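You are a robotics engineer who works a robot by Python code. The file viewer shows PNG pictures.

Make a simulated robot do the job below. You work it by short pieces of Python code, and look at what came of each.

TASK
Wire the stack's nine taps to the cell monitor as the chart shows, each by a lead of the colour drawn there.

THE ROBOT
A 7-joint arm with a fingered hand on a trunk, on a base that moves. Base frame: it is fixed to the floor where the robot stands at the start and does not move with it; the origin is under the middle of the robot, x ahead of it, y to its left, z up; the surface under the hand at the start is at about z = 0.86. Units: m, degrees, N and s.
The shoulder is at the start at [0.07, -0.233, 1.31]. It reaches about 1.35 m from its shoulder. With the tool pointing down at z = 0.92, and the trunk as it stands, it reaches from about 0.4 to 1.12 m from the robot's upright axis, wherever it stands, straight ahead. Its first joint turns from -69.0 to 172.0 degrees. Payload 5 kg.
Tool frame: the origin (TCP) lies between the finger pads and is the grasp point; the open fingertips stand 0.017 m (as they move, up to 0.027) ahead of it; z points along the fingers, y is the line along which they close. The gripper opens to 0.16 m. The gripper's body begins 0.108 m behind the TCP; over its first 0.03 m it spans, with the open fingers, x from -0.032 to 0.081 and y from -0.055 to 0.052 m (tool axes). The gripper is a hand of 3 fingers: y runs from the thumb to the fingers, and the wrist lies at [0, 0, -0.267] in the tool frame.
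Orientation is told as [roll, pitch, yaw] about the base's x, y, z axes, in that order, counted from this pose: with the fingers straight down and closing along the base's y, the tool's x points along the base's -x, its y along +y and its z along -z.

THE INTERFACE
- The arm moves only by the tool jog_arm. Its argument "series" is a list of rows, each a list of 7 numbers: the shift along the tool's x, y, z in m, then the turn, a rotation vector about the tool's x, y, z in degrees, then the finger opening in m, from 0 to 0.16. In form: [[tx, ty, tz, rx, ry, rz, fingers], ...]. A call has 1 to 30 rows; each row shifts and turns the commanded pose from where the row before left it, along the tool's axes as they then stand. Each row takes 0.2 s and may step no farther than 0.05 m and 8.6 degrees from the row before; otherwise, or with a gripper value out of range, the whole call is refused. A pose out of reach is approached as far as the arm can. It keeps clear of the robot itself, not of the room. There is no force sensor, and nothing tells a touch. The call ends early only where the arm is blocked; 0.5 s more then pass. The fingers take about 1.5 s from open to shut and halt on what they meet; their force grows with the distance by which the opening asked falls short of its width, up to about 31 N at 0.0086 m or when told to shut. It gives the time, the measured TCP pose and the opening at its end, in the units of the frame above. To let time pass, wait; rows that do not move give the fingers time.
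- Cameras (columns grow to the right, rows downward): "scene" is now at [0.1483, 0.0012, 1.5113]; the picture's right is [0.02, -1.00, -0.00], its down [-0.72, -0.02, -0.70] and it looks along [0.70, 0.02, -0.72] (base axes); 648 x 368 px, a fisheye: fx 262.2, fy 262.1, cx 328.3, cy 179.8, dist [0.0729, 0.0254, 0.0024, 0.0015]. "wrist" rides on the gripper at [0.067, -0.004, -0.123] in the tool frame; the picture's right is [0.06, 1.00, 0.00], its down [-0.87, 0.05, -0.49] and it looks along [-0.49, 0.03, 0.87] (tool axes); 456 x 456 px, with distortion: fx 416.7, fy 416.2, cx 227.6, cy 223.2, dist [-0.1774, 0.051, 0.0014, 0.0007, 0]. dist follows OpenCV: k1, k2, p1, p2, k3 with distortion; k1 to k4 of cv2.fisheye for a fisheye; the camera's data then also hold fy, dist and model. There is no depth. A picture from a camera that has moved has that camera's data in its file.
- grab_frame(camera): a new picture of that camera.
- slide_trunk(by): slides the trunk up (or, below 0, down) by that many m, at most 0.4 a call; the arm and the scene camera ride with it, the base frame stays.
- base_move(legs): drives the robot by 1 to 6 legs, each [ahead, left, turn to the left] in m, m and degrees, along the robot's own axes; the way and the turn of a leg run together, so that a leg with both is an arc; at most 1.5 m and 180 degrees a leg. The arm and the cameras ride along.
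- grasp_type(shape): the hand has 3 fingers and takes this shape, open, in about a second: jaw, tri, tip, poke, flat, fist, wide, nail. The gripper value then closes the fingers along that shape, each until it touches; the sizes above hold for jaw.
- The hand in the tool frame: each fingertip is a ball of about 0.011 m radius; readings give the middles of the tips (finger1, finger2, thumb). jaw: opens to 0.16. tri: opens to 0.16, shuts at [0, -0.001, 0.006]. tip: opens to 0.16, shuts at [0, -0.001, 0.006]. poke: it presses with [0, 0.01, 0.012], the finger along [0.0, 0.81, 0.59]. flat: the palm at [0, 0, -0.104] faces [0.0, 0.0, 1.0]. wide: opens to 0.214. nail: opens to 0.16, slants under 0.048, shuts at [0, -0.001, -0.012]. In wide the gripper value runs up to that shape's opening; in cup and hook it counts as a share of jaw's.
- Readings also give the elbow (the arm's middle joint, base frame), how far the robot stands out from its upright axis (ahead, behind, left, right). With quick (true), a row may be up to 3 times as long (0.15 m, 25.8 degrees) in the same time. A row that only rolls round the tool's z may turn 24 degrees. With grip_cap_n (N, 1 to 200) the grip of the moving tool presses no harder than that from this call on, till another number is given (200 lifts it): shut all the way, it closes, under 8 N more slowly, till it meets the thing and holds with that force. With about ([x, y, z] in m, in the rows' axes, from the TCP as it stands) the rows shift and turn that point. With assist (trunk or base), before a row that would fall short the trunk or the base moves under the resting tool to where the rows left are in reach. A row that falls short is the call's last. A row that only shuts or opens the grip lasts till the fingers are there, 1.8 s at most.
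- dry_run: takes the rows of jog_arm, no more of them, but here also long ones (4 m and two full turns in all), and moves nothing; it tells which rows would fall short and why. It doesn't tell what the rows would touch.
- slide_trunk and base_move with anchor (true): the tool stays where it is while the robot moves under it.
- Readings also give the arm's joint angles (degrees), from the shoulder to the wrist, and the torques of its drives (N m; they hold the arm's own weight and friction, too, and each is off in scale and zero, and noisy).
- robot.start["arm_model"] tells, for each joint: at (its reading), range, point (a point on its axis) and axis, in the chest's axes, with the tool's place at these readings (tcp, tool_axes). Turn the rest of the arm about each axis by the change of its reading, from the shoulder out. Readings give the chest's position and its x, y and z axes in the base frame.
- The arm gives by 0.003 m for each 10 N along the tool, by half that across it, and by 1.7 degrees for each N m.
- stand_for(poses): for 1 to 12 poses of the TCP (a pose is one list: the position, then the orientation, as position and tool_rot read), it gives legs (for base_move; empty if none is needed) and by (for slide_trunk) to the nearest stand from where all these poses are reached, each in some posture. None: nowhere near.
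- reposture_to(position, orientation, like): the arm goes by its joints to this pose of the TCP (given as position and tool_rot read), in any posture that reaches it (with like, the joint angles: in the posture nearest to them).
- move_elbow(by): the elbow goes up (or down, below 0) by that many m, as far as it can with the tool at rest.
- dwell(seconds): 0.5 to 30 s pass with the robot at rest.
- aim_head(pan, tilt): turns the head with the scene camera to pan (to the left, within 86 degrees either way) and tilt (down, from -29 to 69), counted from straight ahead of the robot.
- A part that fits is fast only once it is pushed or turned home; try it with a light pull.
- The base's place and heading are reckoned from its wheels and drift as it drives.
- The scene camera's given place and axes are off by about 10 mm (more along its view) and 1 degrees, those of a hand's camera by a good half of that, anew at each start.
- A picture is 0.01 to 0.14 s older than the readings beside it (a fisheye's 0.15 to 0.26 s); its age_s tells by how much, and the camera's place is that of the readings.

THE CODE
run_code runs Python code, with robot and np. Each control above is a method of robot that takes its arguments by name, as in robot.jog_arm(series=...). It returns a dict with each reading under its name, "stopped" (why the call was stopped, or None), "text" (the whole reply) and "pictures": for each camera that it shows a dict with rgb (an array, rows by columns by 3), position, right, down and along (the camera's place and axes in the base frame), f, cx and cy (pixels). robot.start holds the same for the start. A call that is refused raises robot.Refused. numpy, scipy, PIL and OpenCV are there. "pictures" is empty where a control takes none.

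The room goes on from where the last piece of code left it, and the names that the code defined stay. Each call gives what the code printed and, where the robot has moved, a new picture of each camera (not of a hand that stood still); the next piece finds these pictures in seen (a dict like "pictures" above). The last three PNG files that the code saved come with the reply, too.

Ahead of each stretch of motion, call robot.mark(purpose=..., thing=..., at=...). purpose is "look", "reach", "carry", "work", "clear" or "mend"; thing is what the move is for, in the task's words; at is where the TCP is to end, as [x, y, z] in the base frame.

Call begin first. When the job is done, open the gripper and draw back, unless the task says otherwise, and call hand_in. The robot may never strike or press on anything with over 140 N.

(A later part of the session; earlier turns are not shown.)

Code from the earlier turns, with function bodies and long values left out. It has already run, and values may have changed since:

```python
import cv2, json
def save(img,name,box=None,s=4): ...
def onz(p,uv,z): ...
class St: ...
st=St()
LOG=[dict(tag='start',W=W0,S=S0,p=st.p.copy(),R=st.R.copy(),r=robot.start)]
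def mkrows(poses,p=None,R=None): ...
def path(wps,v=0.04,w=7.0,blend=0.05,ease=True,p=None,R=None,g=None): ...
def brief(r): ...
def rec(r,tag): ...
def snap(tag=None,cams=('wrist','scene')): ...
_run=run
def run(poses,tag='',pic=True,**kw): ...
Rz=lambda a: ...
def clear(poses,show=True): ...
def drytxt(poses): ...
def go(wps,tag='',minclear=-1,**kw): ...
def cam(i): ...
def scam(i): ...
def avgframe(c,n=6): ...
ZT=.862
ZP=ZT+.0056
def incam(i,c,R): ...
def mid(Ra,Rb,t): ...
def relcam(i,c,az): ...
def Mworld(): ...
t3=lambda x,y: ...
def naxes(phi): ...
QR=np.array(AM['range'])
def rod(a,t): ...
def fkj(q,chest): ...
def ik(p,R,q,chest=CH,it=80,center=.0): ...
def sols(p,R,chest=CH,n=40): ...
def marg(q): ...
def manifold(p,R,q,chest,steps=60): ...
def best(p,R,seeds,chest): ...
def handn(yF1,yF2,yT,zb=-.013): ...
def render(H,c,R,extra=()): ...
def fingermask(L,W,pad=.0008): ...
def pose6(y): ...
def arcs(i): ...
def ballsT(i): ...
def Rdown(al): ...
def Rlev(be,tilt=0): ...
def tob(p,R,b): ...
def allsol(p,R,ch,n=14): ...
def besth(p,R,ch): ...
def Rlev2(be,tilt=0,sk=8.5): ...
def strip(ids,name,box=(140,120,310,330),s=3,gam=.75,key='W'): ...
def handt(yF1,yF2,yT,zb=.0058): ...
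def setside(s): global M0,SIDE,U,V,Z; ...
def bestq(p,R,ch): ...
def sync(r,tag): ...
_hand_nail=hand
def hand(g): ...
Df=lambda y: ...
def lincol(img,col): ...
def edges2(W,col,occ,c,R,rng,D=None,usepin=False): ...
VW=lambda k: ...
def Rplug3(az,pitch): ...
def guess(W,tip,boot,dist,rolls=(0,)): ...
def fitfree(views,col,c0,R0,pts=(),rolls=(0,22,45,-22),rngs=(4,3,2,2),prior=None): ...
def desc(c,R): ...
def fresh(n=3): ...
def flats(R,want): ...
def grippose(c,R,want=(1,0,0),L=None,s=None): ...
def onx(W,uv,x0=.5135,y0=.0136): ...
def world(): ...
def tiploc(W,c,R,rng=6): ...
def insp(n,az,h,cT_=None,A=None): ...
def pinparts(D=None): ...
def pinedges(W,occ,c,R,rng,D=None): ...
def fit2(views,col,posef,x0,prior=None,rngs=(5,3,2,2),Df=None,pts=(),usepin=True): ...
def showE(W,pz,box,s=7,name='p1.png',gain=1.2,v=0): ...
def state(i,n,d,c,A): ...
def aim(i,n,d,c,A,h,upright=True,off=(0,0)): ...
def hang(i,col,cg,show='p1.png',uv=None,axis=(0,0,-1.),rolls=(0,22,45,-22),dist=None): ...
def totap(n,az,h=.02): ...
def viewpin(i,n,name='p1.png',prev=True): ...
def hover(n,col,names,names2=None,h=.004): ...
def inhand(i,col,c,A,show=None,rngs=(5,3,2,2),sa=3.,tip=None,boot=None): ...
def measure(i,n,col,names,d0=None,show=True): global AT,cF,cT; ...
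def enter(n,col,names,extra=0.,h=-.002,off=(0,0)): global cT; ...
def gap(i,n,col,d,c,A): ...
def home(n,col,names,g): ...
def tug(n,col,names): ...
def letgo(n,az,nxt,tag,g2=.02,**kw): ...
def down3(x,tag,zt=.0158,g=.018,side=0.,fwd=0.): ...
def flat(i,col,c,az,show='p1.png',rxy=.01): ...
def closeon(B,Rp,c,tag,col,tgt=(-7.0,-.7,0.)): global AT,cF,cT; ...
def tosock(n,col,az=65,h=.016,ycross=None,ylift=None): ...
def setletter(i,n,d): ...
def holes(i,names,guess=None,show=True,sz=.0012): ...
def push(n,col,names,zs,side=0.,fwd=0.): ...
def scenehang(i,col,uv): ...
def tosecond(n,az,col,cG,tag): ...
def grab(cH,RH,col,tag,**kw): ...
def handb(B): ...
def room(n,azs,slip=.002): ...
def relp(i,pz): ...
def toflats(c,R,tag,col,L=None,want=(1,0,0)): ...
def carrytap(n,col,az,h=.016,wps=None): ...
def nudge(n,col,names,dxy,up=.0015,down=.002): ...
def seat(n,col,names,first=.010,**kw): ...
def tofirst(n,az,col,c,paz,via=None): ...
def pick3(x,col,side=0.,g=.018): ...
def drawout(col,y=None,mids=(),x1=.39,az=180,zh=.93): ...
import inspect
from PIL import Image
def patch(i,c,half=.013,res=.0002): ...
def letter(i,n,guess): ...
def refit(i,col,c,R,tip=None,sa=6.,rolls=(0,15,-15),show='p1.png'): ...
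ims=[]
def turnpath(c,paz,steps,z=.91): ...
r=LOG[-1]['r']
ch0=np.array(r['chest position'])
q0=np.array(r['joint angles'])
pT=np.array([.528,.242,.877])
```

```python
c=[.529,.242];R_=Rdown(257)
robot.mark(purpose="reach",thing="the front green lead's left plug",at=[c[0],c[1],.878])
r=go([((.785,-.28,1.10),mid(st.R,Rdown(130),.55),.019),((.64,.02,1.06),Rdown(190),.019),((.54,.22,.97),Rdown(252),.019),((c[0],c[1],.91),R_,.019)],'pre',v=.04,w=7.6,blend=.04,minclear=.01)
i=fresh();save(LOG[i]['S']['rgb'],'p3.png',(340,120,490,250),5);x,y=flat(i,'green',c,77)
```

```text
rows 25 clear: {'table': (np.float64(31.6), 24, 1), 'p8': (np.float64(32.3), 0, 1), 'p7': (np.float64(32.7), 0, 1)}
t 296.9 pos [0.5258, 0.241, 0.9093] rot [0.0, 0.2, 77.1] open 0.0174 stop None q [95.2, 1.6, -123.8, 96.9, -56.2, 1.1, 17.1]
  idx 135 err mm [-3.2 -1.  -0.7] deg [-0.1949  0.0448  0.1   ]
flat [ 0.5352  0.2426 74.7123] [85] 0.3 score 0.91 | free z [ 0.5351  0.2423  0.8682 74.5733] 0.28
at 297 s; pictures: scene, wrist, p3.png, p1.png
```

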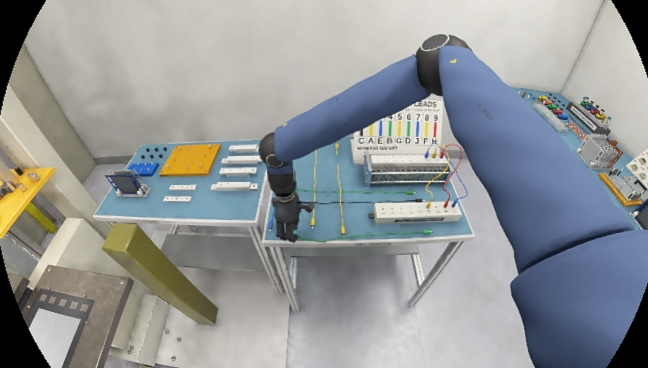

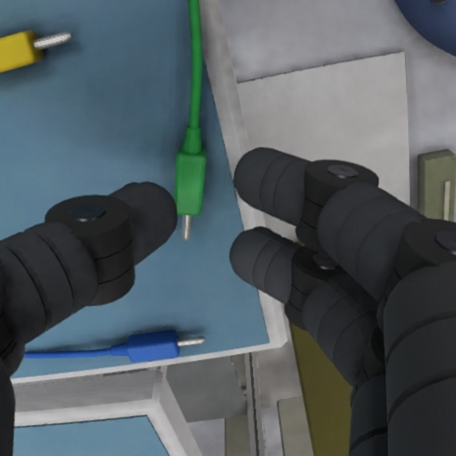

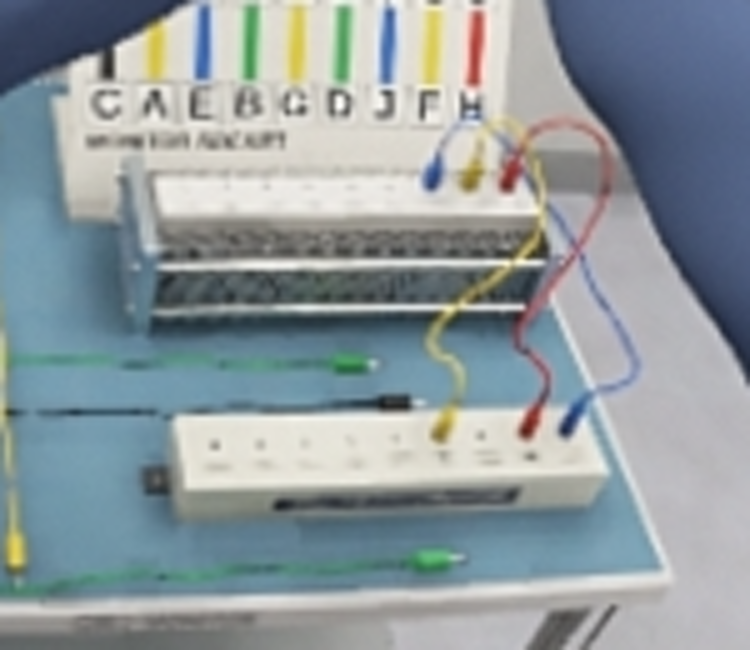

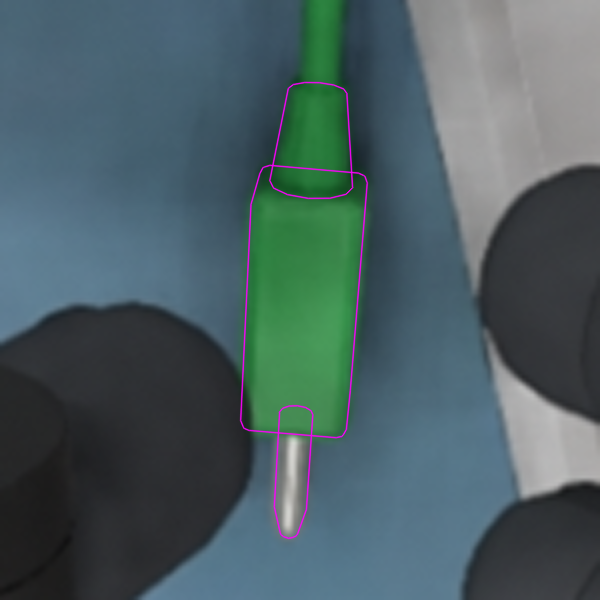

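```python
def pick3(x,col,side=0.,g=.018,rev=False):
    o=180 if rev else 0
    i=down3([x[0],x[1],x[2]+o],col+'down',side=side,g=g,zt=.0152);x2,y2=flat(i,col,x,x[2],None,rxy=.006)
    B=np.array(LOG[i]['r']['fingertips']);Rp=Rz(x2[2]+o);cc,A=incam(i,np.array([x2[0],x2[1],ZP]),Rp);Q=(B-cc)@A*1e3;print(np.round(Q,1).tolist())
    ax=Q[:,0].mean();h=(Q[:,2]-[4.6,4.6,6.0]).mean();lat=((Q[0,1]+Q[1,1])/2+15.9+Q[2,1]-17.3)/2
    print('axial %.1f height %.1f lateral %.1f'%(ax,h,lat));strip([i],'p2.png',box=(120,110,330,330),s=2.5)
    if abs(ax)>4 or h>3 or abs(lat)>4.5: print('NOT CLOSED');return False
    p=st.p+Rp@[-ax*1e-3,-lat*.6e-3,-np.clip(h,0,2.5)*1e-3]
    r=run([(p,st.R,0.)]*3,col+'close',grip_cap_n=5);print(r['fingertips'],r['opening'])
    i=fresh();strip([i-1,i],'p1.png',box=(120,110,330,330),s=2.5);return True
pick3(x,'green',rev=True)
```

```text
rows 5 clear: {'table': (np.float64(-1.0), 4, 1)}
t 298.4 pos [0.5345, 0.2415, 0.8783] rot [0.0, 0.2, 74.9] open 0.018 stop None q [92.6, 0.9, -124.6, 93.5, -55.7, 0.5, 17.0]
  idx 136 err mm [-2.0025 -1.9908  0.9005] deg [-0.193   0.0524  0.1877]
[[0.0152, 0.02, 0.0071], [-0.0153, 0.0198, 0.006], [0.0008, -0.0207, 0.005]] ball heights [ 8.7  9.7 10.8]
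flat [ 0.5345  0.2418 74.1287] [130] 0.28 score 0.89 | free z [ 0.5348  0.2429  0.8657 74.2206] 0.24
[[14.6, -19.5, 3.1], [-15.9, -19.7, 4.1], [-0.3, 21.1, 5.2]]
axial -0.6 height -0.9 lateral 0.0
t 299.6 pos [0.534, 0.2419, 0.8776] rot [0.5, 0.1, 75.1] open 0.0076 stop None q [92.6, 1.0, -124.5, 93.5, -55.6, 0.8, 16.7]
  idx 137 err mm [-2.3242 -1.0681  0.2005] deg [0.0337 0.5088 0.3873]
[[0.0152, 0.0151, 0.0061], [-0.0149, 0.0161, 0.0075], [0.0, -0.0146, 0.005]] 0.0076
at 300 s; pictures: scene, wrist, p2.png, p1.png
```

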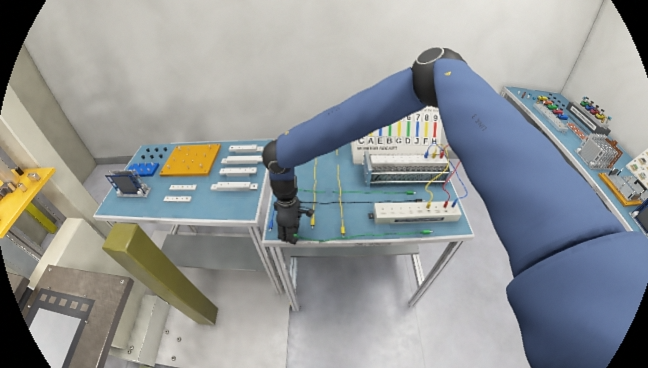

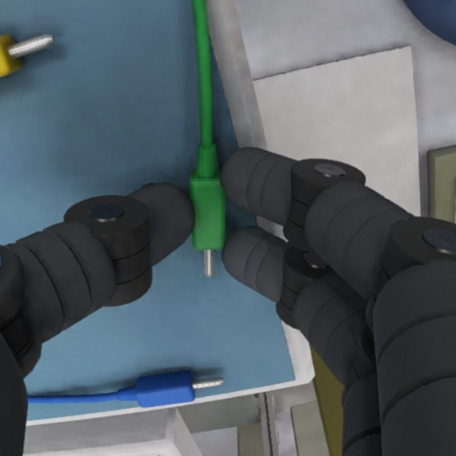

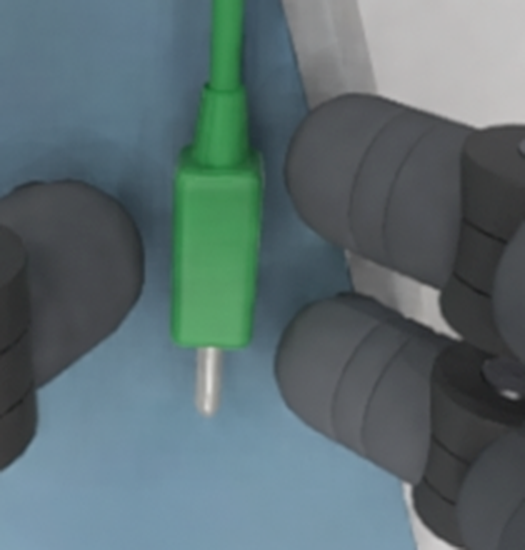

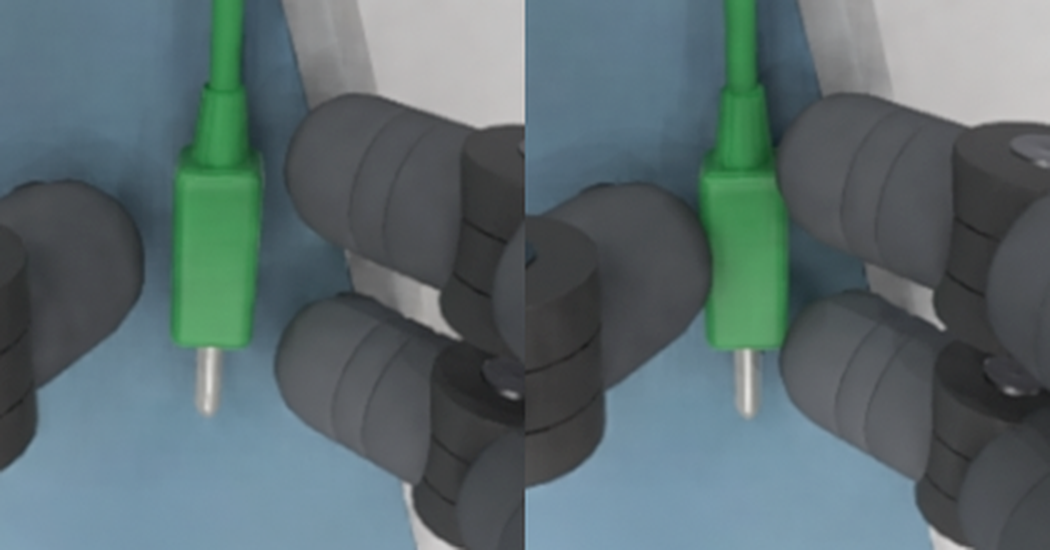

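```python
p=st.p.copy()
robot.mark(purpose="carry",thing="the green lead, to lay it square to the table's edge with its other plug hanging",at=[.862,.135,.879])
w1=[(p+[0,0,.008],None,None),(p+[0,-.008,.03],None,None),((.525,.20,.98),Rdown(246),None)]
w2=[((.46,.07,1.20),Rdown(215),None),((.41,.02,1.335),Rdown(190),None),((.425,.11,1.27),Rdown(180),None),((.50,.128,1.20),Rdown(180),None),((.72,.133,1.03),Rdown(180),None),((.85,.135,.925),Rdown(180),None),((.862,.135,.885),Rdown(180),None)]
ps=path(w1+w2,v=.033,w=6,blend=.03);clear(ps);print(drytxt(ps))
r=go(w1,'lift',v=.02,w=6,blend=.01);print(r['fingertips'])
i=fresh();strip([i-1,i],'p1.png',box=(120,110,330,330),s=2.5)
```

```text
rows 39 clear: {'table': (np.float64(6.6), 38, 1)}
every row is in reach
rows 7 clear: {'table': (np.float64(8.2), 0, 1)}
t 302.0 pos [0.5229, 0.1978, 0.9787] rot [0.0, 0.5, 66.0] open 0.0071 stop None q [99.9, 7.4, -120.3, 104.0, -60.1, 2.8, 28.6]
  idx 138 err mm [-2.1 -2.2 -1.3] deg [-0.4568  0.2034 -0.    ]
[[0.0152, 0.0151, 0.0061], [-0.0156, 0.016, 0.0069], [0.0, -0.0146, 0.005]]
at 302 s; pictures: scene, wrist, p1.png
```

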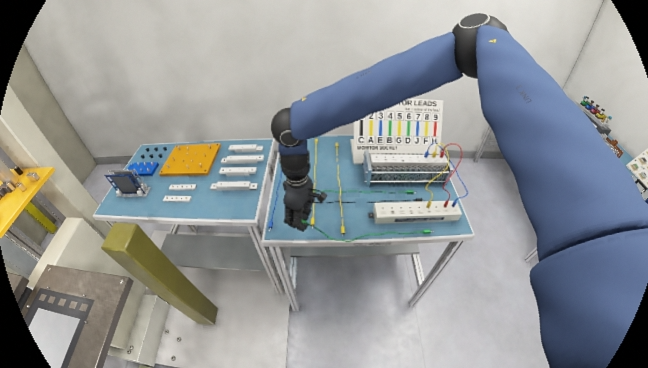

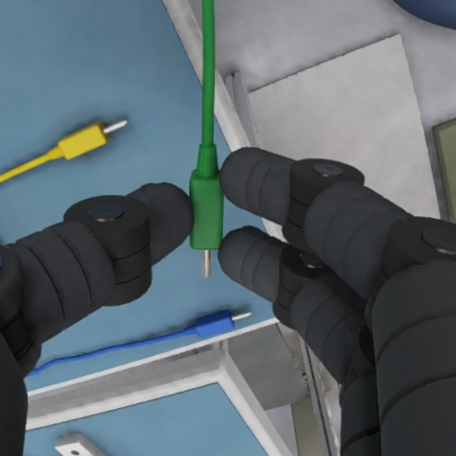

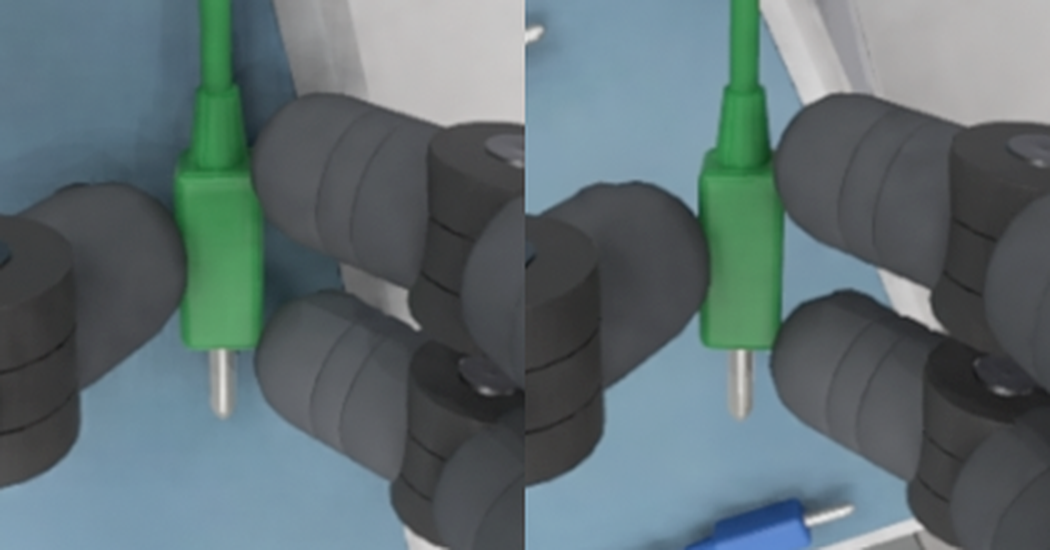

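```python
r=go(w2,'relay',v=.033,w=6,blend=.03);print(r['fingertips'])
i=fresh();save(LOG[i]['S']['rgb'],'p2.png',(250,120,470,300),4)
```

```text
rows 35 clear: {'table': (np.float64(6.6), 34, 1)}
t 310.1 pos [0.8615, 0.1344, 0.8838] rot [0.0, 0.3, 0.1] open 0.0002 stop None q [85.6, -5.1, -128.3, 37.3, -61.2, 26.1, 50.6]
  idx 140 err mm [-0.5 -0.6 -1.2] deg [-0.0003  0.3     0.1   ]
[[0.0147, 0.0077, 0.0046], [-0.0154, 0.0068, 0.0064], [0.0008, -0.0061, 0.0035]]
at 310 s; pictures: scene, wrist, p2.png
```

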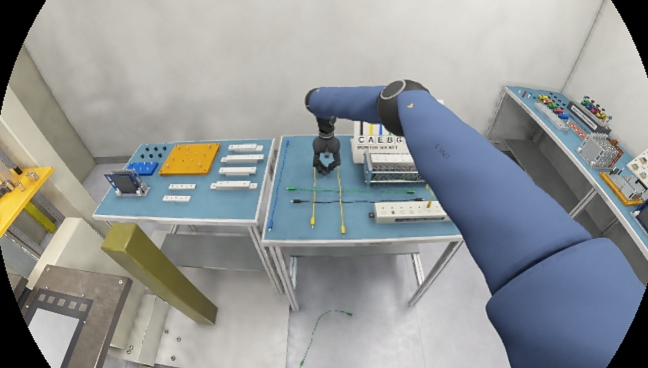

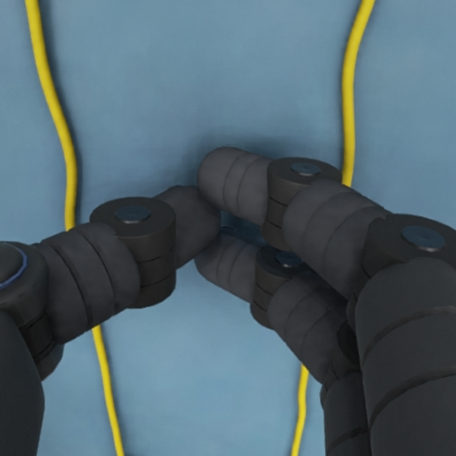

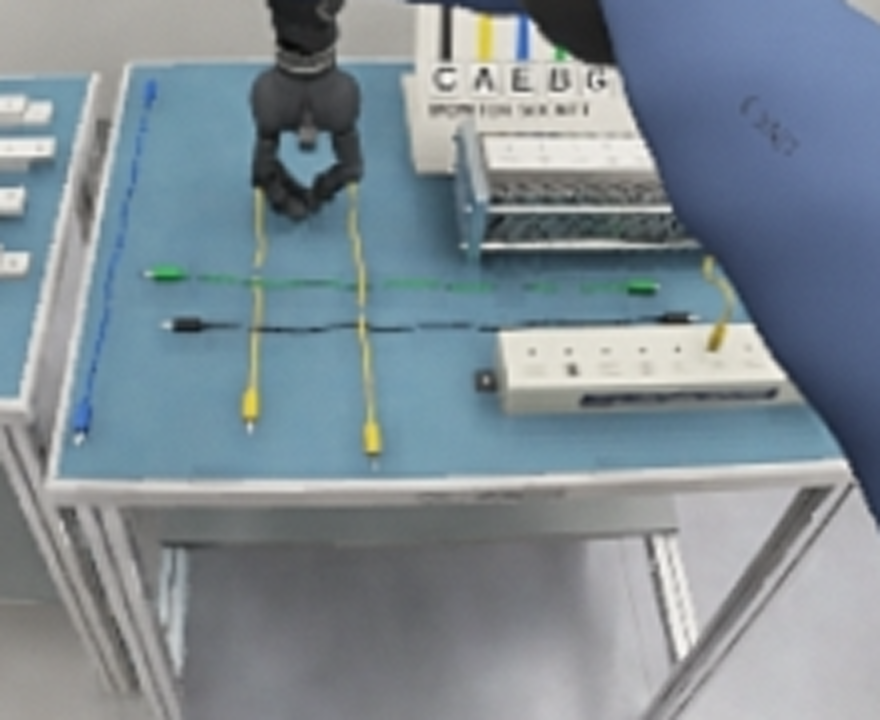

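```python
L=LOG[139];print(L['tag'],L['p'],L['r']['fingertips'],L['r']['opening'],L.keys())
S=avgframe('scene');Sc=dict(scam(140));Sc['rgb']=S.astype(np.uint8);save(Sc['rgb'],'p1.png',(270,230,440,368),6)
print(onz(Sc,np.array([[349,314.],[303,363],[327,311],[312,335]]),.006))
r=LOG[-1]['r'];print(r['stands out'],r['robot x, y, heading'],r['head pan, tilt'],r['trunk travel left (down, up)'],r['chest position'])
print(robot.start['text'][:1500])
```

```text
relay [0.7652 0.1323 0.9894] [[0.0147, 0.0077, 0.0046], [-0.0154, 0.0068, 0.0064], [0.0008, -0.0061, 0.0035]] 0.0002 dict_keys(['tag', 'W', 'S', 'p', 'R', 'r', 'pc', 'Rc'])
[[ 0.5044 -0.0207  0.006 ]
 [ 0.1974  0.2421  0.006 ]
 [ 0.5203  0.1168  0.006 ]
 [ 0.3652  0.2008  0.006 ]]
[1.056, 0.28, 0.28, 0.31] [-0.131, 0.103, -0.0] [1.4, 45.5] [-0.869, 0.071] [-0.123, 0.1044, 1.4741]
time: 0.0
position: [0.6416, 0.263, 1.1452]
tool_rot: [-0.1, 0.2, 0.1]
opening: 0.16
shape: jaw
fingertips: [[0.0146, 0.0897, 0.0066], [-0.0153, 0.0899, 0.0076], [0.0003, -0.0917, 0.0053]]
joint angles: [121.0, -4.1, -103.3, 93.3, -72.5, 29.8, 98.3]
joint torques: [49.36, 14.82, 10.88, -9.34, 0.93, -0.41, 0.3]
elbow: [0.5519, -0.1558, 1.5895]
trunk travel left (down, up): [-0.7, 0.24]
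robot x, y, heading: [0.0001, -0.0022, 0.1]
stands out: [0.699, 0.28, 0.365, 0.308]
chest position: [0.0043, -0.0003, 1.3092]
chest axes: [[1.0, 0.0, -0.0045], [0.0, 1.0, 0.0006], [0.0045, -0.0006, 1.0]]
head pan, tilt: [1.4, 45.5]
at 310 s; pictures: p1.png
```

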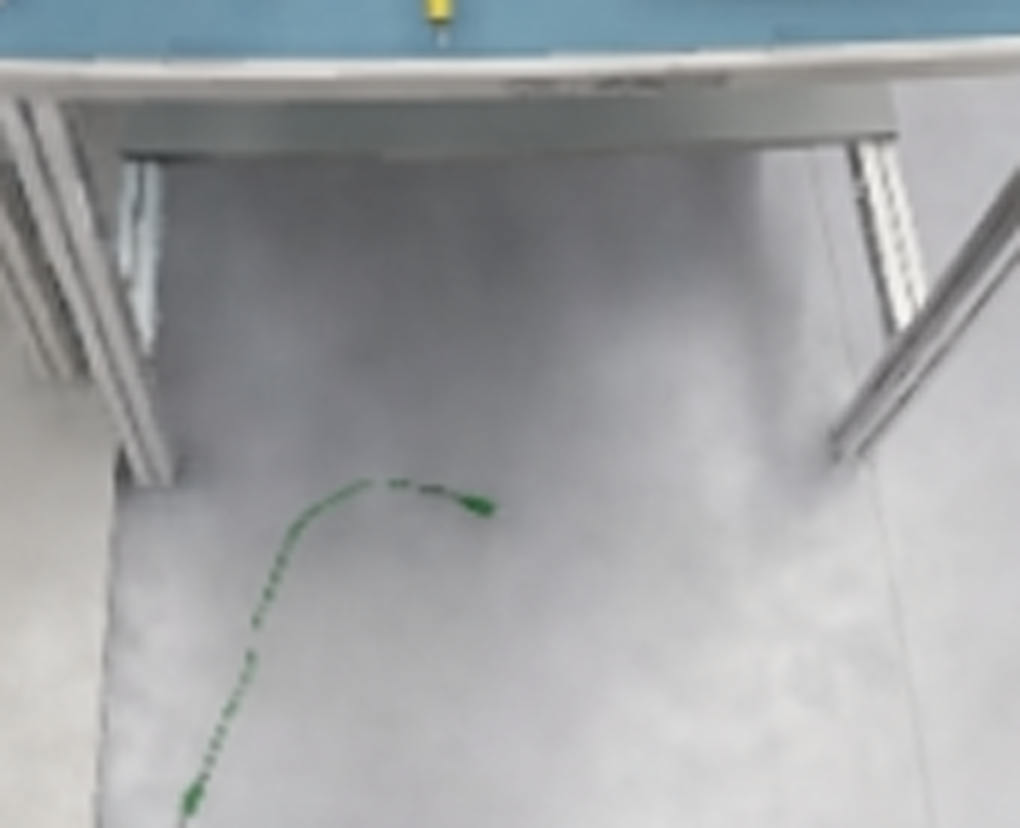

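```python
for i,L in enumerate(LOG[:86]):
    r=L['r'];print(i,L['tag'],r.get('shape'),np.round(L['p'],3),r['tool_rot'],r['opening'],np.round(np.array(r['fingertips'])[:,1:]*1e3).astype(int).tolist())
```

```text
0 start jaw [0.642 0.263 1.145] [-0.1, 0.2, 0.1] 0.16 [[90, 7], [90, 8], [-92, 5]]
1 look1 jaw [0.601 0.031 1.129] [0.1, 0.0, -14.9] 0.1601 [[90, 6], [90, 6], [-92, 5]]
2 look2 jaw [ 0.629 -0.232  1.08 ] [-0.1, -0.2, -0.3] 0.1601 [[90, 6], [90, 6], [-92, 5]]
3 tip tip [ 0.629 -0.232  1.08 ] [-0.1, -0.2, -0.3] 0.1601 [[90, 6], [90, 6], [-92, 5]]
4 pre tip [ 0.704 -0.244  1.001] [-0.3, -20.2, 89.7] 0.034 [[28, 6], [27, 6], [-27, 4]]
5 y2pre tip [0.64  0.069 0.944] [33.2, 46.6, 43.7] 0.0236 [[22, 6], [22, 6], [-23, 4]]
6 y2low tip [0.627 0.07  0.896] [34.6, 45.7, 45.0] 0.017 [[19, 7], [19, 7], [-20, 6]]
7 y2down tip [0.627 0.071 0.885] [34.9, 45.8, 44.6] 0.0166 [[19, 7], [19, 7], [-19, 5]]
8 y2close tip [0.626 0.069 0.882] [35.1, 45.7, 44.7] 0.0054 [[7, 3], [14, 6], [-11, 4]]
9 y2lift tip [0.627 0.068 0.912] [34.9, 45.5, 44.6] 0.0026 [[12, 8], [12, 6], [-15, 5]]
10 y2low2 tip [0.621 0.068 0.896] [35.0, 45.6, 44.2] 0.0172 [[20, 7], [19, 7], [-21, 5]]
11 y2probe tip [0.624 0.065 0.885] [31.0, 41.6, 43.8] 0.0169 [[20, 7], [19, 7], [-21, 5]]
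12 y2probe tip [0.626 0.064 0.884] [30.9, 41.6, 43.7] 0.018 [[20, 7], [19, 7], [-20, 4]]
13 y2probe tip [0.623 0.065 0.883] [30.1, 42.1, 43.7] 0.0181 [[20, 7], [19, 7], [-18, 3]]
14 y2close2 tip [0.622 0.066 0.881] [30.8, 41.7, 44.1] 0.0093 [[4, 1], [15, 5], [-8, 0]]
15 y2lift2 tip [0.623 0.066 0.894] [30.7, 41.7, 44.1] 0.0044 [[4, 2], [8, 3], [-8, 1]]
16 y2rel tip [0.622 0.066 0.891] [30.8, 41.6, 44.1] 0.0196 [[20, 6], [21, 7], [-23, 5]]
17 y2down3 tip [0.621 0.058 0.884] [30.7, 41.5, 41.7] 0.0161 [[18, 6], [20, 6], [-19, 4]]
18 y2close3 tip [0.62  0.058 0.883] [30.7, 41.5, 41.7] 0.0119 [[14, 5], [14, 5], [-14, 3]]
19 y2lift3 tip [0.62  0.058 0.907] [30.8, 41.5, 41.6] 0.0001 [[8, 6], [8, 6], [-10, 5]]
20 y2low4 tip [0.621 0.057 0.891] [30.8, 41.6, 41.7] 0.0166 [[19, 6], [18, 6], [-20, 6]]
21 y2down4 tip [0.621 0.056 0.884] [30.7, 41.7, 41.1] 0.0171 [[19, 6], [18, 6], [-19, 4]]
22 y2close4 tip [0.619 0.058 0.882] [31.0, 41.6, 41.2] 0.0029 [[5, 8], [15, 6], [-15, 5]]
23 y2lift4 tip [0.62  0.057 0.895] [30.9, 41.5, 41.1] 0.0029 [[3, 4], [13, 6], [-13, 3]]
24 y2up tip [0.584 0.058 0.99 ] [25.8, 23.5, 46.6] 0.0029 [[3, 4], [13, 6], [-13, 3]]
25 y2over5 tip [ 0.856 -0.231  1.052] [-17.9, -36.7, 91.2] 0.0 [[3, 5], [4, 6], [-7, 3]]
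26 y3pre tip [0.606 0.035 0.918] [26.7, -37.4, 152.1] 0.0171 [[18, 8], [18, 6], [-20, 5]]
27 y3down tip [0.595 0.035 0.885] [26.5, -37.6, 151.8] 0.0172 [[18, 8], [18, 6], [-19, 4]]
28 y3down2 tip [0.595 0.032 0.886] [26.6, -37.8, 151.7] 0.0162 [[18, 8], [18, 6], [-20, 5]]
29 y3close tip [0.595 0.03  0.885] [27.0, -37.4, 151.4] 0.0 [[14, 6], [5, 4], [-8, 3]]
30 y3lift tip [0.596 0.03  0.909] [26.9, -37.5, 151.4] 0.0 [[8, 6], [6, 5], [-8, 4]]
31 dw tip [0.596 0.031 0.909] [27.1, -37.3, 151.4] 0.0 [[7, 6], [6, 5], [-8, 4]]
32 dw tip [0.596 0.031 0.909] [27.1, -37.3, 151.4] 0.0 [[7, 6], [6, 5], [-8, 4]]
33 y3rel tip [0.594 0.031 0.891] [27.1, -37.3, 151.4] 0.0176 [[19, 6], [19, 6], [-21, 6]]
34 y3down3 tip [0.591 0.033 0.884] [26.9, -37.7, 155.0] 0.0137 [[18, 6], [18, 6], [-17, 3]]
35 y3close2 tip [0.593 0.034 0.884] [26.7, -37.6, 154.9] 0.0039 [[15, 6], [9, 6], [-14, 5]]
36 dw tip [0.594 0.034 0.884] [26.8, -37.6, 154.8] 0.0026 [[14, 8], [9, 5], [-13, 4]]
37 dw tip [0.594 0.034 0.884] [26.8, -37.6, 154.9] 0.0026 [[14, 8], [9, 5], [-13, 4]]
38 dw tip [0.594 0.034 0.884] [26.8, -37.6, 154.9] 0.0026 [[14, 8], [9, 5], [-13, 4]]
39 y3lift2 tip [0.593 0.036 0.924] [26.7, -37.6, 154.9] 0.0026 [[14, 8], [9, 5], [-13, 4]]
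40 y3up1 tip [0.576 0.035 1.062] [22.3, -9.5, 140.5] 0.0002 [[8, 5], [8, 5], [-8, 3]]
41 nail nail [0.576 0.035 1.062] [22.5, -9.4, 140.5] 0.1594 [[88, 8], [82, 9], [-89, 6]]
42 nail21 nail [0.576 0.035 1.062] [22.5, -9.4, 140.5] 0.0205 [[18, -13], [19, -14], [-21, -15]]
43 y3preW nail [0.555 0.026 0.898] [22.3, 37.5, 37.9] 0.0206 [[22, -12], [22, -11], [-22, -14]]
44 y3downW nail [0.554 0.023 0.877] [22.4, 37.5, 38.1] 0.0124 [[16, -12], [16, -12], [-18, -14]]
45 y3closeW nail [0.553 0.023 0.878] [22.4, 37.4, 38.1] 0.0018 [[8, -13], [13, -11], [-14, -14]]
46 y3liftW nail [0.552 0.022 0.892] [22.4, 37.4, 38.1] 0.0 [[6, -13], [7, -13], [-9, -14]]
47 y3liftW2 nail [0.552 0.024 0.906] [22.4, 37.4, 38.1] 0.0 [[4, -13], [5, -12], [-7, -16]]
48 upright nail [0.553 0.026 0.952] [0.0, -0.3, 4.0] 0.0 [[4, -13], [5, -12], [-7, -16]]
49 base nail [0.551 0.023 0.951] [0.2, -0.2, 4.1] 0.0 [[4, -13], [5, -12], [-7, -16]]
50 trunk nail [0.551 0.023 0.95 ] [0.2, -0.2, 4.1] 0.0 [[4, -13], [5, -12], [-7, -16]]
51 tip tip [0.551 0.023 0.951] [0.2, -0.3, 4.1] 0.1513 [[83, 9], [86, 8], [-89, 6]]
52 A3pre tip [0.555 0.02  0.914] [-0.2, -0.1, 10.8] 0.0515 [[30, 7], [29, 6], [-44, 5]]
53 A3down tip [0.556 0.019 0.885] [0.0, 10.9, 10.2] 0.0199 [[20, 6], [21, 6], [-23, 5]]
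54 A3close tip [0.556 0.018 0.886] [0.1, 10.9, 10.2] 0.0037 [[10, 6], [11, 5], [-9, 3]]
55 A3down2 tip [0.555 0.02  0.881] [0.2, 7.1, 10.2] 0.022 [[21, 6], [20, 6], [-22, 4]]
56 A3close2 tip [0.553 0.014 0.881] [-0.1, 7.1, 4.9] 0.0066 [[12, 6], [15, 7], [-14, 3]]
57 A3out tip [0.404 0.024 0.878] [-0.2, -11.8, 2.2] 0.0067 [[11, 6], [15, 7], [-14, 3]]
58 A3rel tip [0.405 0.024 0.879] [-0.3, -11.8, 2.2] 0.0285 [[25, 6], [26, 7], [-26, 5]]
59 B3pre tip [0.454 0.009 0.776] [14.6, -23.5, -38.7] 0.029 [[25, 6], [25, 6], [-26, 5]]
60 B3at tip [0.484 0.004 0.763] [17.5, -30.5, -43.0] 0.0258 [[22, 6], [23, 6], [-25, 5]]
61 B3close tip [0.485 0.007 0.763] [17.5, -30.5, -43.0] 0.0019 [[14, 7], [1, 1], [-9, 3]]
62 C3up tip [0.449 0.02  1.25 ] [0.2, 0.0, -10.1] 0.002 [[14, 7], [1, 1], [-9, 3]]
63 C3over tip [ 0.652 -0.263  0.967] [27.2, -22.7, 28.0] 0.002 [[14, 6], [1, 1], [-9, 3]]
64 F4 tip [ 0.655 -0.269  0.952] [27.3, -22.6, 28.0] 0.002 [[14, 6], [1, 1], [-9, 3]]
65 F0 tip [ 0.654 -0.268  0.944] [27.4, -22.5, 28.0] 0.0021 [[14, 6], [1, 1], [-8, 3]]
66 F14 tip [ 0.655 -0.27   0.935] [27.6, -22.6, 27.9] 0.0023 [[16, 7], [1, 1], [-7, 2]]
67 F21 tip [ 0.655 -0.27   0.93 ] [27.6, -22.6, 27.9] 0.0029 [[16, 7], [1, 1], [-7, 2]]
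68 Fhome tip [ 0.656 -0.27   0.928] [27.7, -22.6, 27.9] 0.003 [[18, 8], [1, 3], [-6, 1]]
69 Fpull tip [ 0.655 -0.269  0.93 ] [27.6, -22.5, 28.0] 0.0032 [[16, 7], [1, 3], [-7, 2]]
70 Frel tip [ 0.628 -0.314  0.968] [27.4, -22.7, 28.0] 0.0394 [[31, 6], [30, 7], [-32, 4]]
71 G3pre tip [ 0.447 -0.241  0.686] [19.4, -29.6, -31.7] 0.0394 [[31, 6], [30, 7], [-32, 4]]
72 G3at tip [ 0.508 -0.243  0.628] [17.4, -31.0, -33.8] 0.0271 [[26, 7], [24, 7], [-25, 5]]
73 G3close tip [ 0.506 -0.241  0.631] [17.4, -31.0, -33.8] 0.0032 [[16, 6], [1, 2], [-9, 2]]
74 C3tap tip [ 0.862 -0.333  1.029] [27.8, -22.6, -102.2] 0.0036 [[16, 6], [1, 2], [-8, 3]]
75 8hov tip [ 0.858 -0.325  1.019] [37.9, -34.6, -107.1] 0.0036 [[16, 6], [1, 2], [-8, 3]]
76 8hov tip [ 0.863 -0.332  1.018] [27.8, -21.6, -102.3] 0.0036 [[16, 6], [1, 2], [-8, 3]]
77 8in tip [ 0.86  -0.332  1.011] [27.8, -21.6, -102.3] 0.0036 [[16, 6], [1, 2], [-8, 3]]
78 8push tip [ 0.86  -0.333  1.002] [28.0, -21.6, -102.3] 0.0039 [[16, 6], [1, 2], [-8, 3]]
79 8push tip [ 0.86  -0.333  0.994] [28.3, -21.4, -102.5] 0.0044 [[16, 6], [1, 2], [-7, 2]]
80 8pull tip [ 0.861 -0.333  0.995] [27.7, -21.6, -102.1] 0.0044 [[16, 6], [1, 2], [-7, 2]]
81 8rel tip [ 0.847 -0.298  1.038] [28.0, -21.6, -102.3] 0.0195 [[20, 7], [21, 6], [-21, 5]]
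82 b1pre tip [0.58  0.104 0.91 ] [0.2, 0.2, -1.9] 0.0187 [[20, 7], [20, 5], [-21, 5]]
83 b1down tip [0.579 0.107 0.879] [0.3, 0.2, -1.9] 0.0185 [[20, 7], [17, 6], [-21, 5]]
84 b1close tip [0.581 0.108 0.879] [-0.2, 0.3, -2.0] 0.0074 [[14, 6], [13, 6], [-17, 4]]
85 out tip [0.385 0.107 0.815] [0.1, -28.1, 0.4] 0.0066 [[15, 6], [13, 6], [-16, 6]]
at 310 s; pictures: none, as the robot has not moved
```

```python
ims=[cv2.resize(LOG[k]['W']['rgb'][60:380,60:400],None,fx=1.6,fy=1.6,interpolation=cv2.INTER_CUBIC) for k in (42,43,44,45,46,48)]
ims=[(255*(a/255.)**.7).astype(np.uint8) for a in ims]
Image.fromarray(np.concatenate([np.concatenate(ims[:3],1),np.concatenate(ims[3:],1)],0)).save('p1.png')
for k in (42,43,44,45,46,48): print(k,LOG[k]['r']['fingertips'],LOG[k]['r']['opening'])
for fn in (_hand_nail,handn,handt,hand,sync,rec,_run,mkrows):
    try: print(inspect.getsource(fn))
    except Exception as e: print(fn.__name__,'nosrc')
```

```text
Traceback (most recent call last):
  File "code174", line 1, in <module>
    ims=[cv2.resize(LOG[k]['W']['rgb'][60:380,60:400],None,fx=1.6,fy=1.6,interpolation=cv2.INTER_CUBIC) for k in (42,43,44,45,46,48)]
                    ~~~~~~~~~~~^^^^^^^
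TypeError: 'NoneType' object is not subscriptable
at 310 s; pictures: none, as the robot has not moved
```

```python
ks=[k for k in range(41,52) if LOG[k]['W'] is not None];print(ks)
ims=[cv2.resize(LOG[k]['W']['rgb'][60:380,60:400],None,fx=1.6,fy=1.6,interpolation=cv2.INTER_CUBIC) for k in (ks+ks)[:6]]
ims=[(255*(a/255.)**.7).astype(np.uint8) for a in ims]
Image.fromarray(np.concatenate([np.concatenate(ims[:3],1),np.concatenate(ims[3:],1)],0)).save('p1.png')
for k in (42,43,44,45,46,48): print(k,LOG[k]['r']['fingertips'],LOG[k]['r']['opening'])
```

```text
[42, 43, 44, 45, 46, 47, 51]
42 [[0.0152, 0.0185, -0.0132], [-0.0141, 0.0191, -0.0136], [0.0005, -0.0209, -0.0146]] 0.0205
43 [[0.0156, 0.0215, -0.0119], [-0.0155, 0.0215, -0.0114], [0.0005, -0.0221, -0.014]] 0.0206
44 [[0.015, 0.0158, -0.0121], [-0.015, 0.0157, -0.0121], [0.0004, -0.0175, -0.0139]] 0.0124
45 [[0.0148, 0.0079, -0.0132], [-0.0149, 0.0132, -0.011], [0.0003, -0.0137, -0.0141]] 0.0018
46 [[0.0151, 0.0062, -0.0131], [-0.0153, 0.0074, -0.0129], [-0.0004, -0.0091, -0.0141]] 0.0
48 [[0.0151, 0.0041, -0.0129], [-0.0145, 0.0048, -0.0124], [0.0001, -0.0071, -0.0156]] 0.0
at 310 s; pictures: p1.png
```

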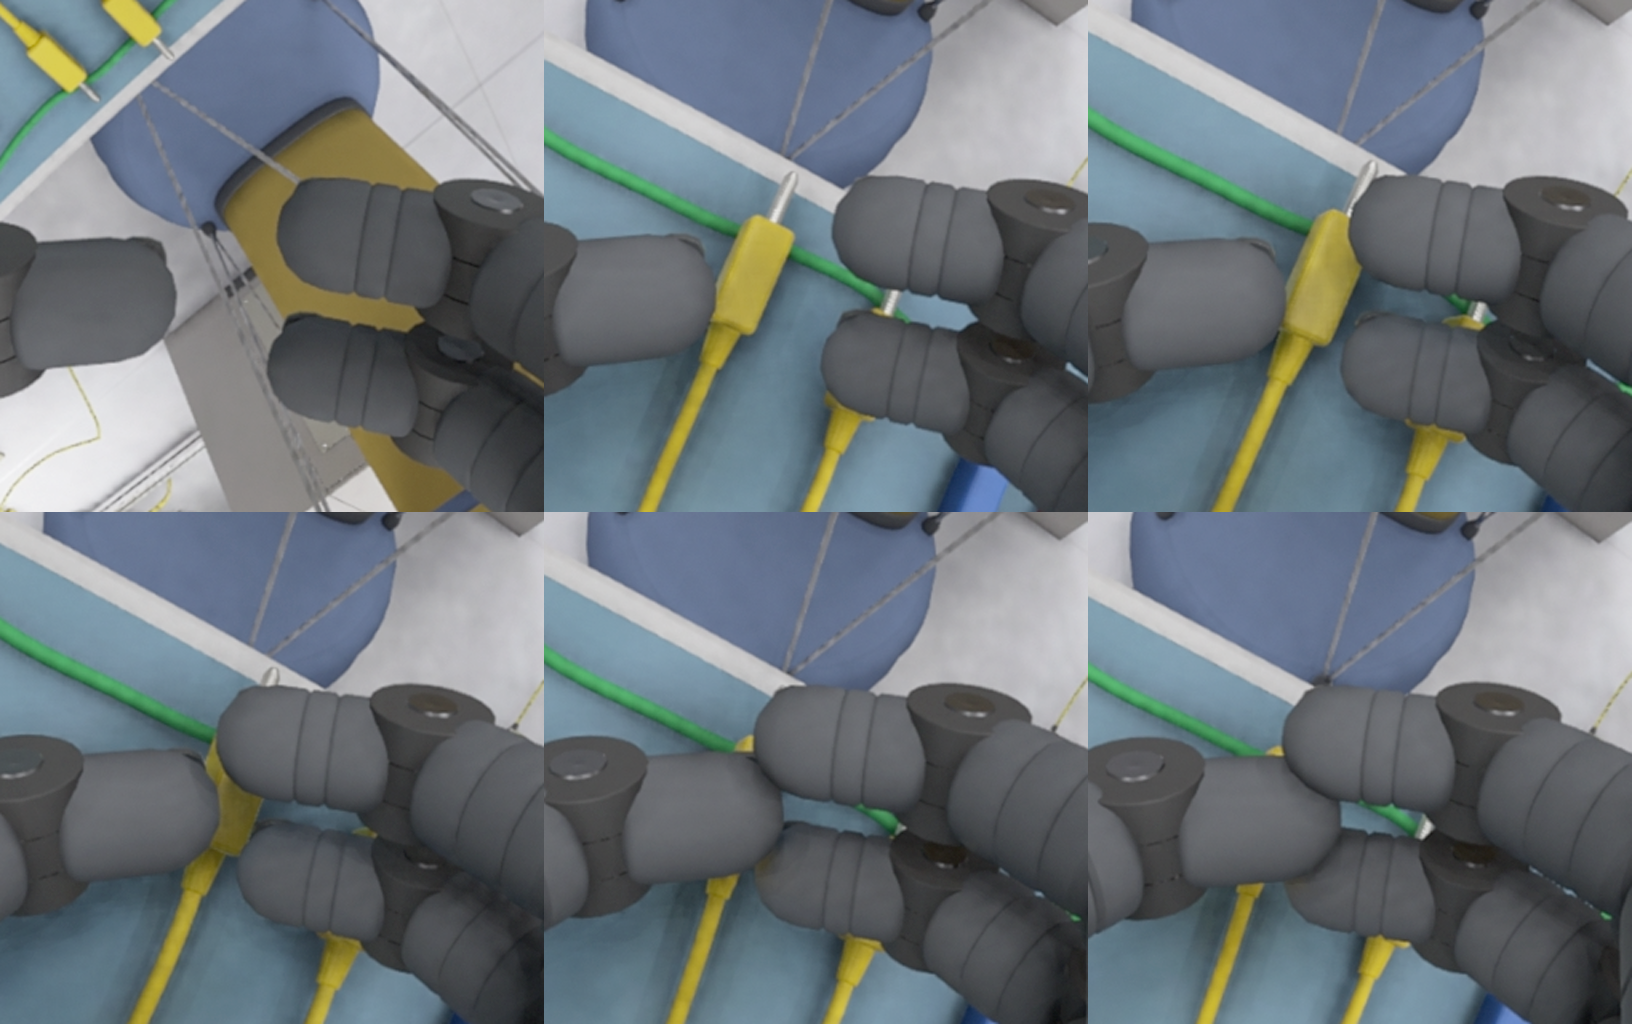

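```python
r=LOG[-1]['r'];ch0=np.array(r['chest position']);q0=np.array(r['joint angles'])
pp,RR,pts,J=fkj(q0,ch0);print(np.round(pts,3),np.linalg.norm(pts[3]-pts[1]),np.linalg.norm(pts[5]-pts[3]))
for k in (82,85,109,112,115,125,134,135,138,139,140):
    L=LOG[k];print(k,L['tag'],np.round(L['p'],2),L['r']['tool_rot'],'elbow',np.round(L['r']['elbow'],2),L['r']['joint angles'])
pA=np.array([.504,-.021,.016])
for cz in (.62,.70,.80,.9):
    ch=np.array([ch0[0],ch0[1],cz])
    for az in (75,255):
        q=q0.copy()
        for a in np.linspace(180,az,6): q,e,pts=ik(pA,Rdown(a),q,ch)
        if e<1e-3:
            o=manifold(pA,Rdown(az),q,ch,40);qb,el=max(o,key=lambda a:marg(a[0]));E=np.array([a[1] for a in o])
            print(cz,az,round(marg(qb),1),np.round(qb),np.round(el,2),'elbow range',np.round(E.min(0),2),np.round(E.max(0),2))
        else: print(cz,az,'no',round(e,3),np.round(q))
```

```text
[[-0.059 -0.04   1.475]
 [-0.059 -0.128  1.475]
 [ 0.108 -0.113  1.463]
 [ 0.495 -0.049  1.412]
 [ 0.827  0.161  1.246]
 [ 0.859  0.135  1.162]
 [ 0.859  0.135  1.107]] 0.5628152729414383 0.4782927827021265
82 b1pre [0.58 0.1  0.91] [0.2, 0.2, -1.9] elbow [ 0.49 -0.25  1.48] [92.8, 16.3, -120.0, 98.2, -60.8, -1.4, 82.8]
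85 out [0.39 0.11 0.82] [0.1, -28.1, 0.4] elbow [ 0.49 -0.14  1.37] [81.5, 4.2, -133.7, 121.1, -70.5, -54.4, 121.8]
109 pre [0.58 0.14 0.91] [0.0, 0.3, 3.1] elbow [ 0.49 -0.21  1.48] [93.5, 12.1, -120.7, 95.8, -60.0, 0.4, 79.9]
112 out [0.39 0.14 0.82] [-0.1, -26.7, 3.0] elbow [ 0.49 -0.12  1.38] [82.4, 1.7, -132.9, 119.2, -67.7, -51.3, 117.6]
115 r1at [0.47 0.14 0.74] [17.6, -27.2, -31.2] elbow [ 0.46 -0.22  1.29] [72.2, 12.2, -126.1, 106.7, -53.5, -59.9, 117.0]
125 r1pre2 [ 0.46 -0.32  0.66] [19.7, -29.6, -31.7] elbow [ 0.16 -0.61  1.29] [54.2, 61.7, -122.2, 103.6, 12.8, -37.9, 33.7]
134 9rel [ 0.84 -0.34  1.04] [29.6, -24.0, -94.1] elbow [ 0.39 -0.46  1.52] [97.4, 39.8, -119.4, 86.4, -63.2, -30.6, 133.7]
135 pre [0.53 0.24 0.91] [0.0, 0.2, 77.1] elbow [ 0.5  -0.11  1.51] [95.2, 1.6, -123.8, 96.9, -56.2, 1.1, 17.1]
138 lift [0.52 0.2  0.98] [0.0, 0.5, 66.0] elbow [ 0.49 -0.17  1.55] [99.9, 7.4, -120.3, 104.0, -60.1, 2.8, 28.6]
139 relay [0.77 0.13 0.99] [0.0, 0.2, 0.2] elbow [ 0.49 -0.16  1.54] [98.4, 6.1, -124.3, 71.5, -60.4, 17.9, 67.3]
140 relay [0.86 0.13 0.88] [0.0, 0.3, 0.1] elbow [ 0.49 -0.05  1.41] [85.6, -5.1, -128.3, 37.3, -61.2, 26.1, 50.6]
0.62 75 no 0.021 [ 65.  36. -87. 108. -84. -23. 172.]
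0.62 255 23.9 [  89.   30. -121.  111.  -60.  -12.    2.] [ 0.44 -0.38  0.59] elbow range [ 0.38 -0.43  0.43] [ 0.47 -0.28  0.72]
0.7 75 no 0.001 [  69.   34. -102.  103.  -70.  -22.  172.]
0.7 255 25.9 [  81.   29. -121.  104.  -57.  -15.   -2.] [ 0.44 -0.37  0.61] elbow range [ 0.35 -0.42  0.43] [ 0.49 -0.27  0.72]
0.8 75 12.0 [ 54.  32. -91.  93. -70. -30. 160.] [ 0.34 -0.4   0.51] elbow range [ 0.28 -0.4   0.43] [ 0.42 -0.36  0.62]
0.8 255 29.0 [  70.   29. -117.   95.  -55.  -20.  -11.] [ 0.42 -0.37  0.62] elbow range [ 0.27 -0.4   0.42] [ 0.48 -0.27  0.72]
0.9 75 25.5 [  5.   3.  -7.  82. -56. -86.  77.] [ 0.03 -0.15  0.35] elbow range [-0.01 -0.37  0.34] [ 0.44 -0.08  0.7 ]
0.9 255 31.6 [  59.   27. -110.   83.  -52.  -23.  -22.] [ 0.38 -0.35  0.63] elbow range [-0.01 -0.37  0.34] [ 0.47 -0.12  0.75]
at 310 s; pictures: none, as the robot has not moved
```

```python
robot.mark(purpose="mend",thing="the green lead that fell on the floor",at=[.504,-.021,.016])
p=st.p.copy()
r=go([(p+[-.03,0,.06],None,.019),((.50,.02,.98),Rdown(150),.019),((.40,-.09,.94),Rdown(125),.019),((.375,-.13,.87),Rdown(110),.019)],'tofloor',v=.04,w=7,blend=.04,minclear=.005,grip_cap_n=200)
print(r['elbow'],r['stands out'],r['chest position'])
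```

```text
rows 18 clear: {'table': (np.float64(23.9), 0, 1)}
t 314.2 pos [0.3753, -0.1343, 0.8692] rot [-0.3, -0.3, -69.9] open 0.0197 stop None q [85.0, 46.4, -120.5, 126.1, -63.8, -22.4, 145.3]
  idx 141 err mm [ 0.3 -4.3 -0.8] deg [-0.3847  0.179   0.0992]
[0.3455, -0.5108, 1.4179] [0.615, 0.28, 0.28, 0.718] [-0.1257, 0.1, 1.4722]
at 314 s; pictures: scene, wrist
```

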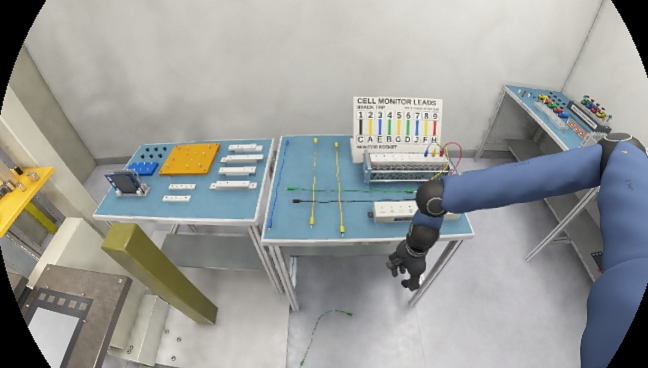

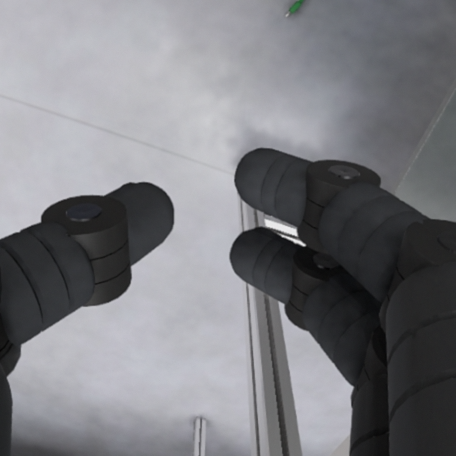

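```python
def trunk(by,tag='trunk'):
    r=robot.slide_trunk(by=by);z=r['position'][2]-LOG[-1]['p'][2];st.p=st.p+[0,0,z];rec(r,tag);brief(r);print('  ',r['stopped'],r['elbow'],r['chest position'],r['stands out'],r['fingertips']);return r
r=trunk(-.4)
if not r['stopped']: r=trunk(-.28)
snap();i=fresh();W=cam(i);print(st.p,LOG[i]['p'])
save(LOG[i]['S']['rgb'],'p1.png',None,2)
```

```text
t 319.9 pos [0.3723, -0.1322, 0.4702] rot [-0.3, -0.3, -69.8] open 0.0197 stop None q [84.9, 46.4, -120.7, 126.0, -63.5, -22.5, 145.0]
   None [0.3464, -0.5124, 1.0193] [-0.1266, 0.1004, 1.0753] [0.614, 0.28, 0.28, 0.717] [[0.0145, 0.0195, 0.0068], [-0.0147, 0.0197, 0.006], [0.0, -0.022, 0.0047]]
t 324.1 pos [0.3731, -0.1332, 0.1898] rot [-0.3, -0.3, -69.8] open 0.0197 stop None q [84.9, 46.5, -120.6, 125.8, -63.5, -22.5, 144.8]
   None [0.3446, -0.5139, 0.7376] [-0.1284, 0.1032, 0.7955] [0.614, 0.28, 0.28, 0.716] [[0.0145, 0.0195, 0.0068], [-0.0147, 0.0197, 0.006], [0.0, -0.022, 0.0047]]
[ 0.375  -0.13    0.1906] [ 0.3731 -0.1332  0.1898]
at 324 s; pictures: scene, wrist, p1.png
```

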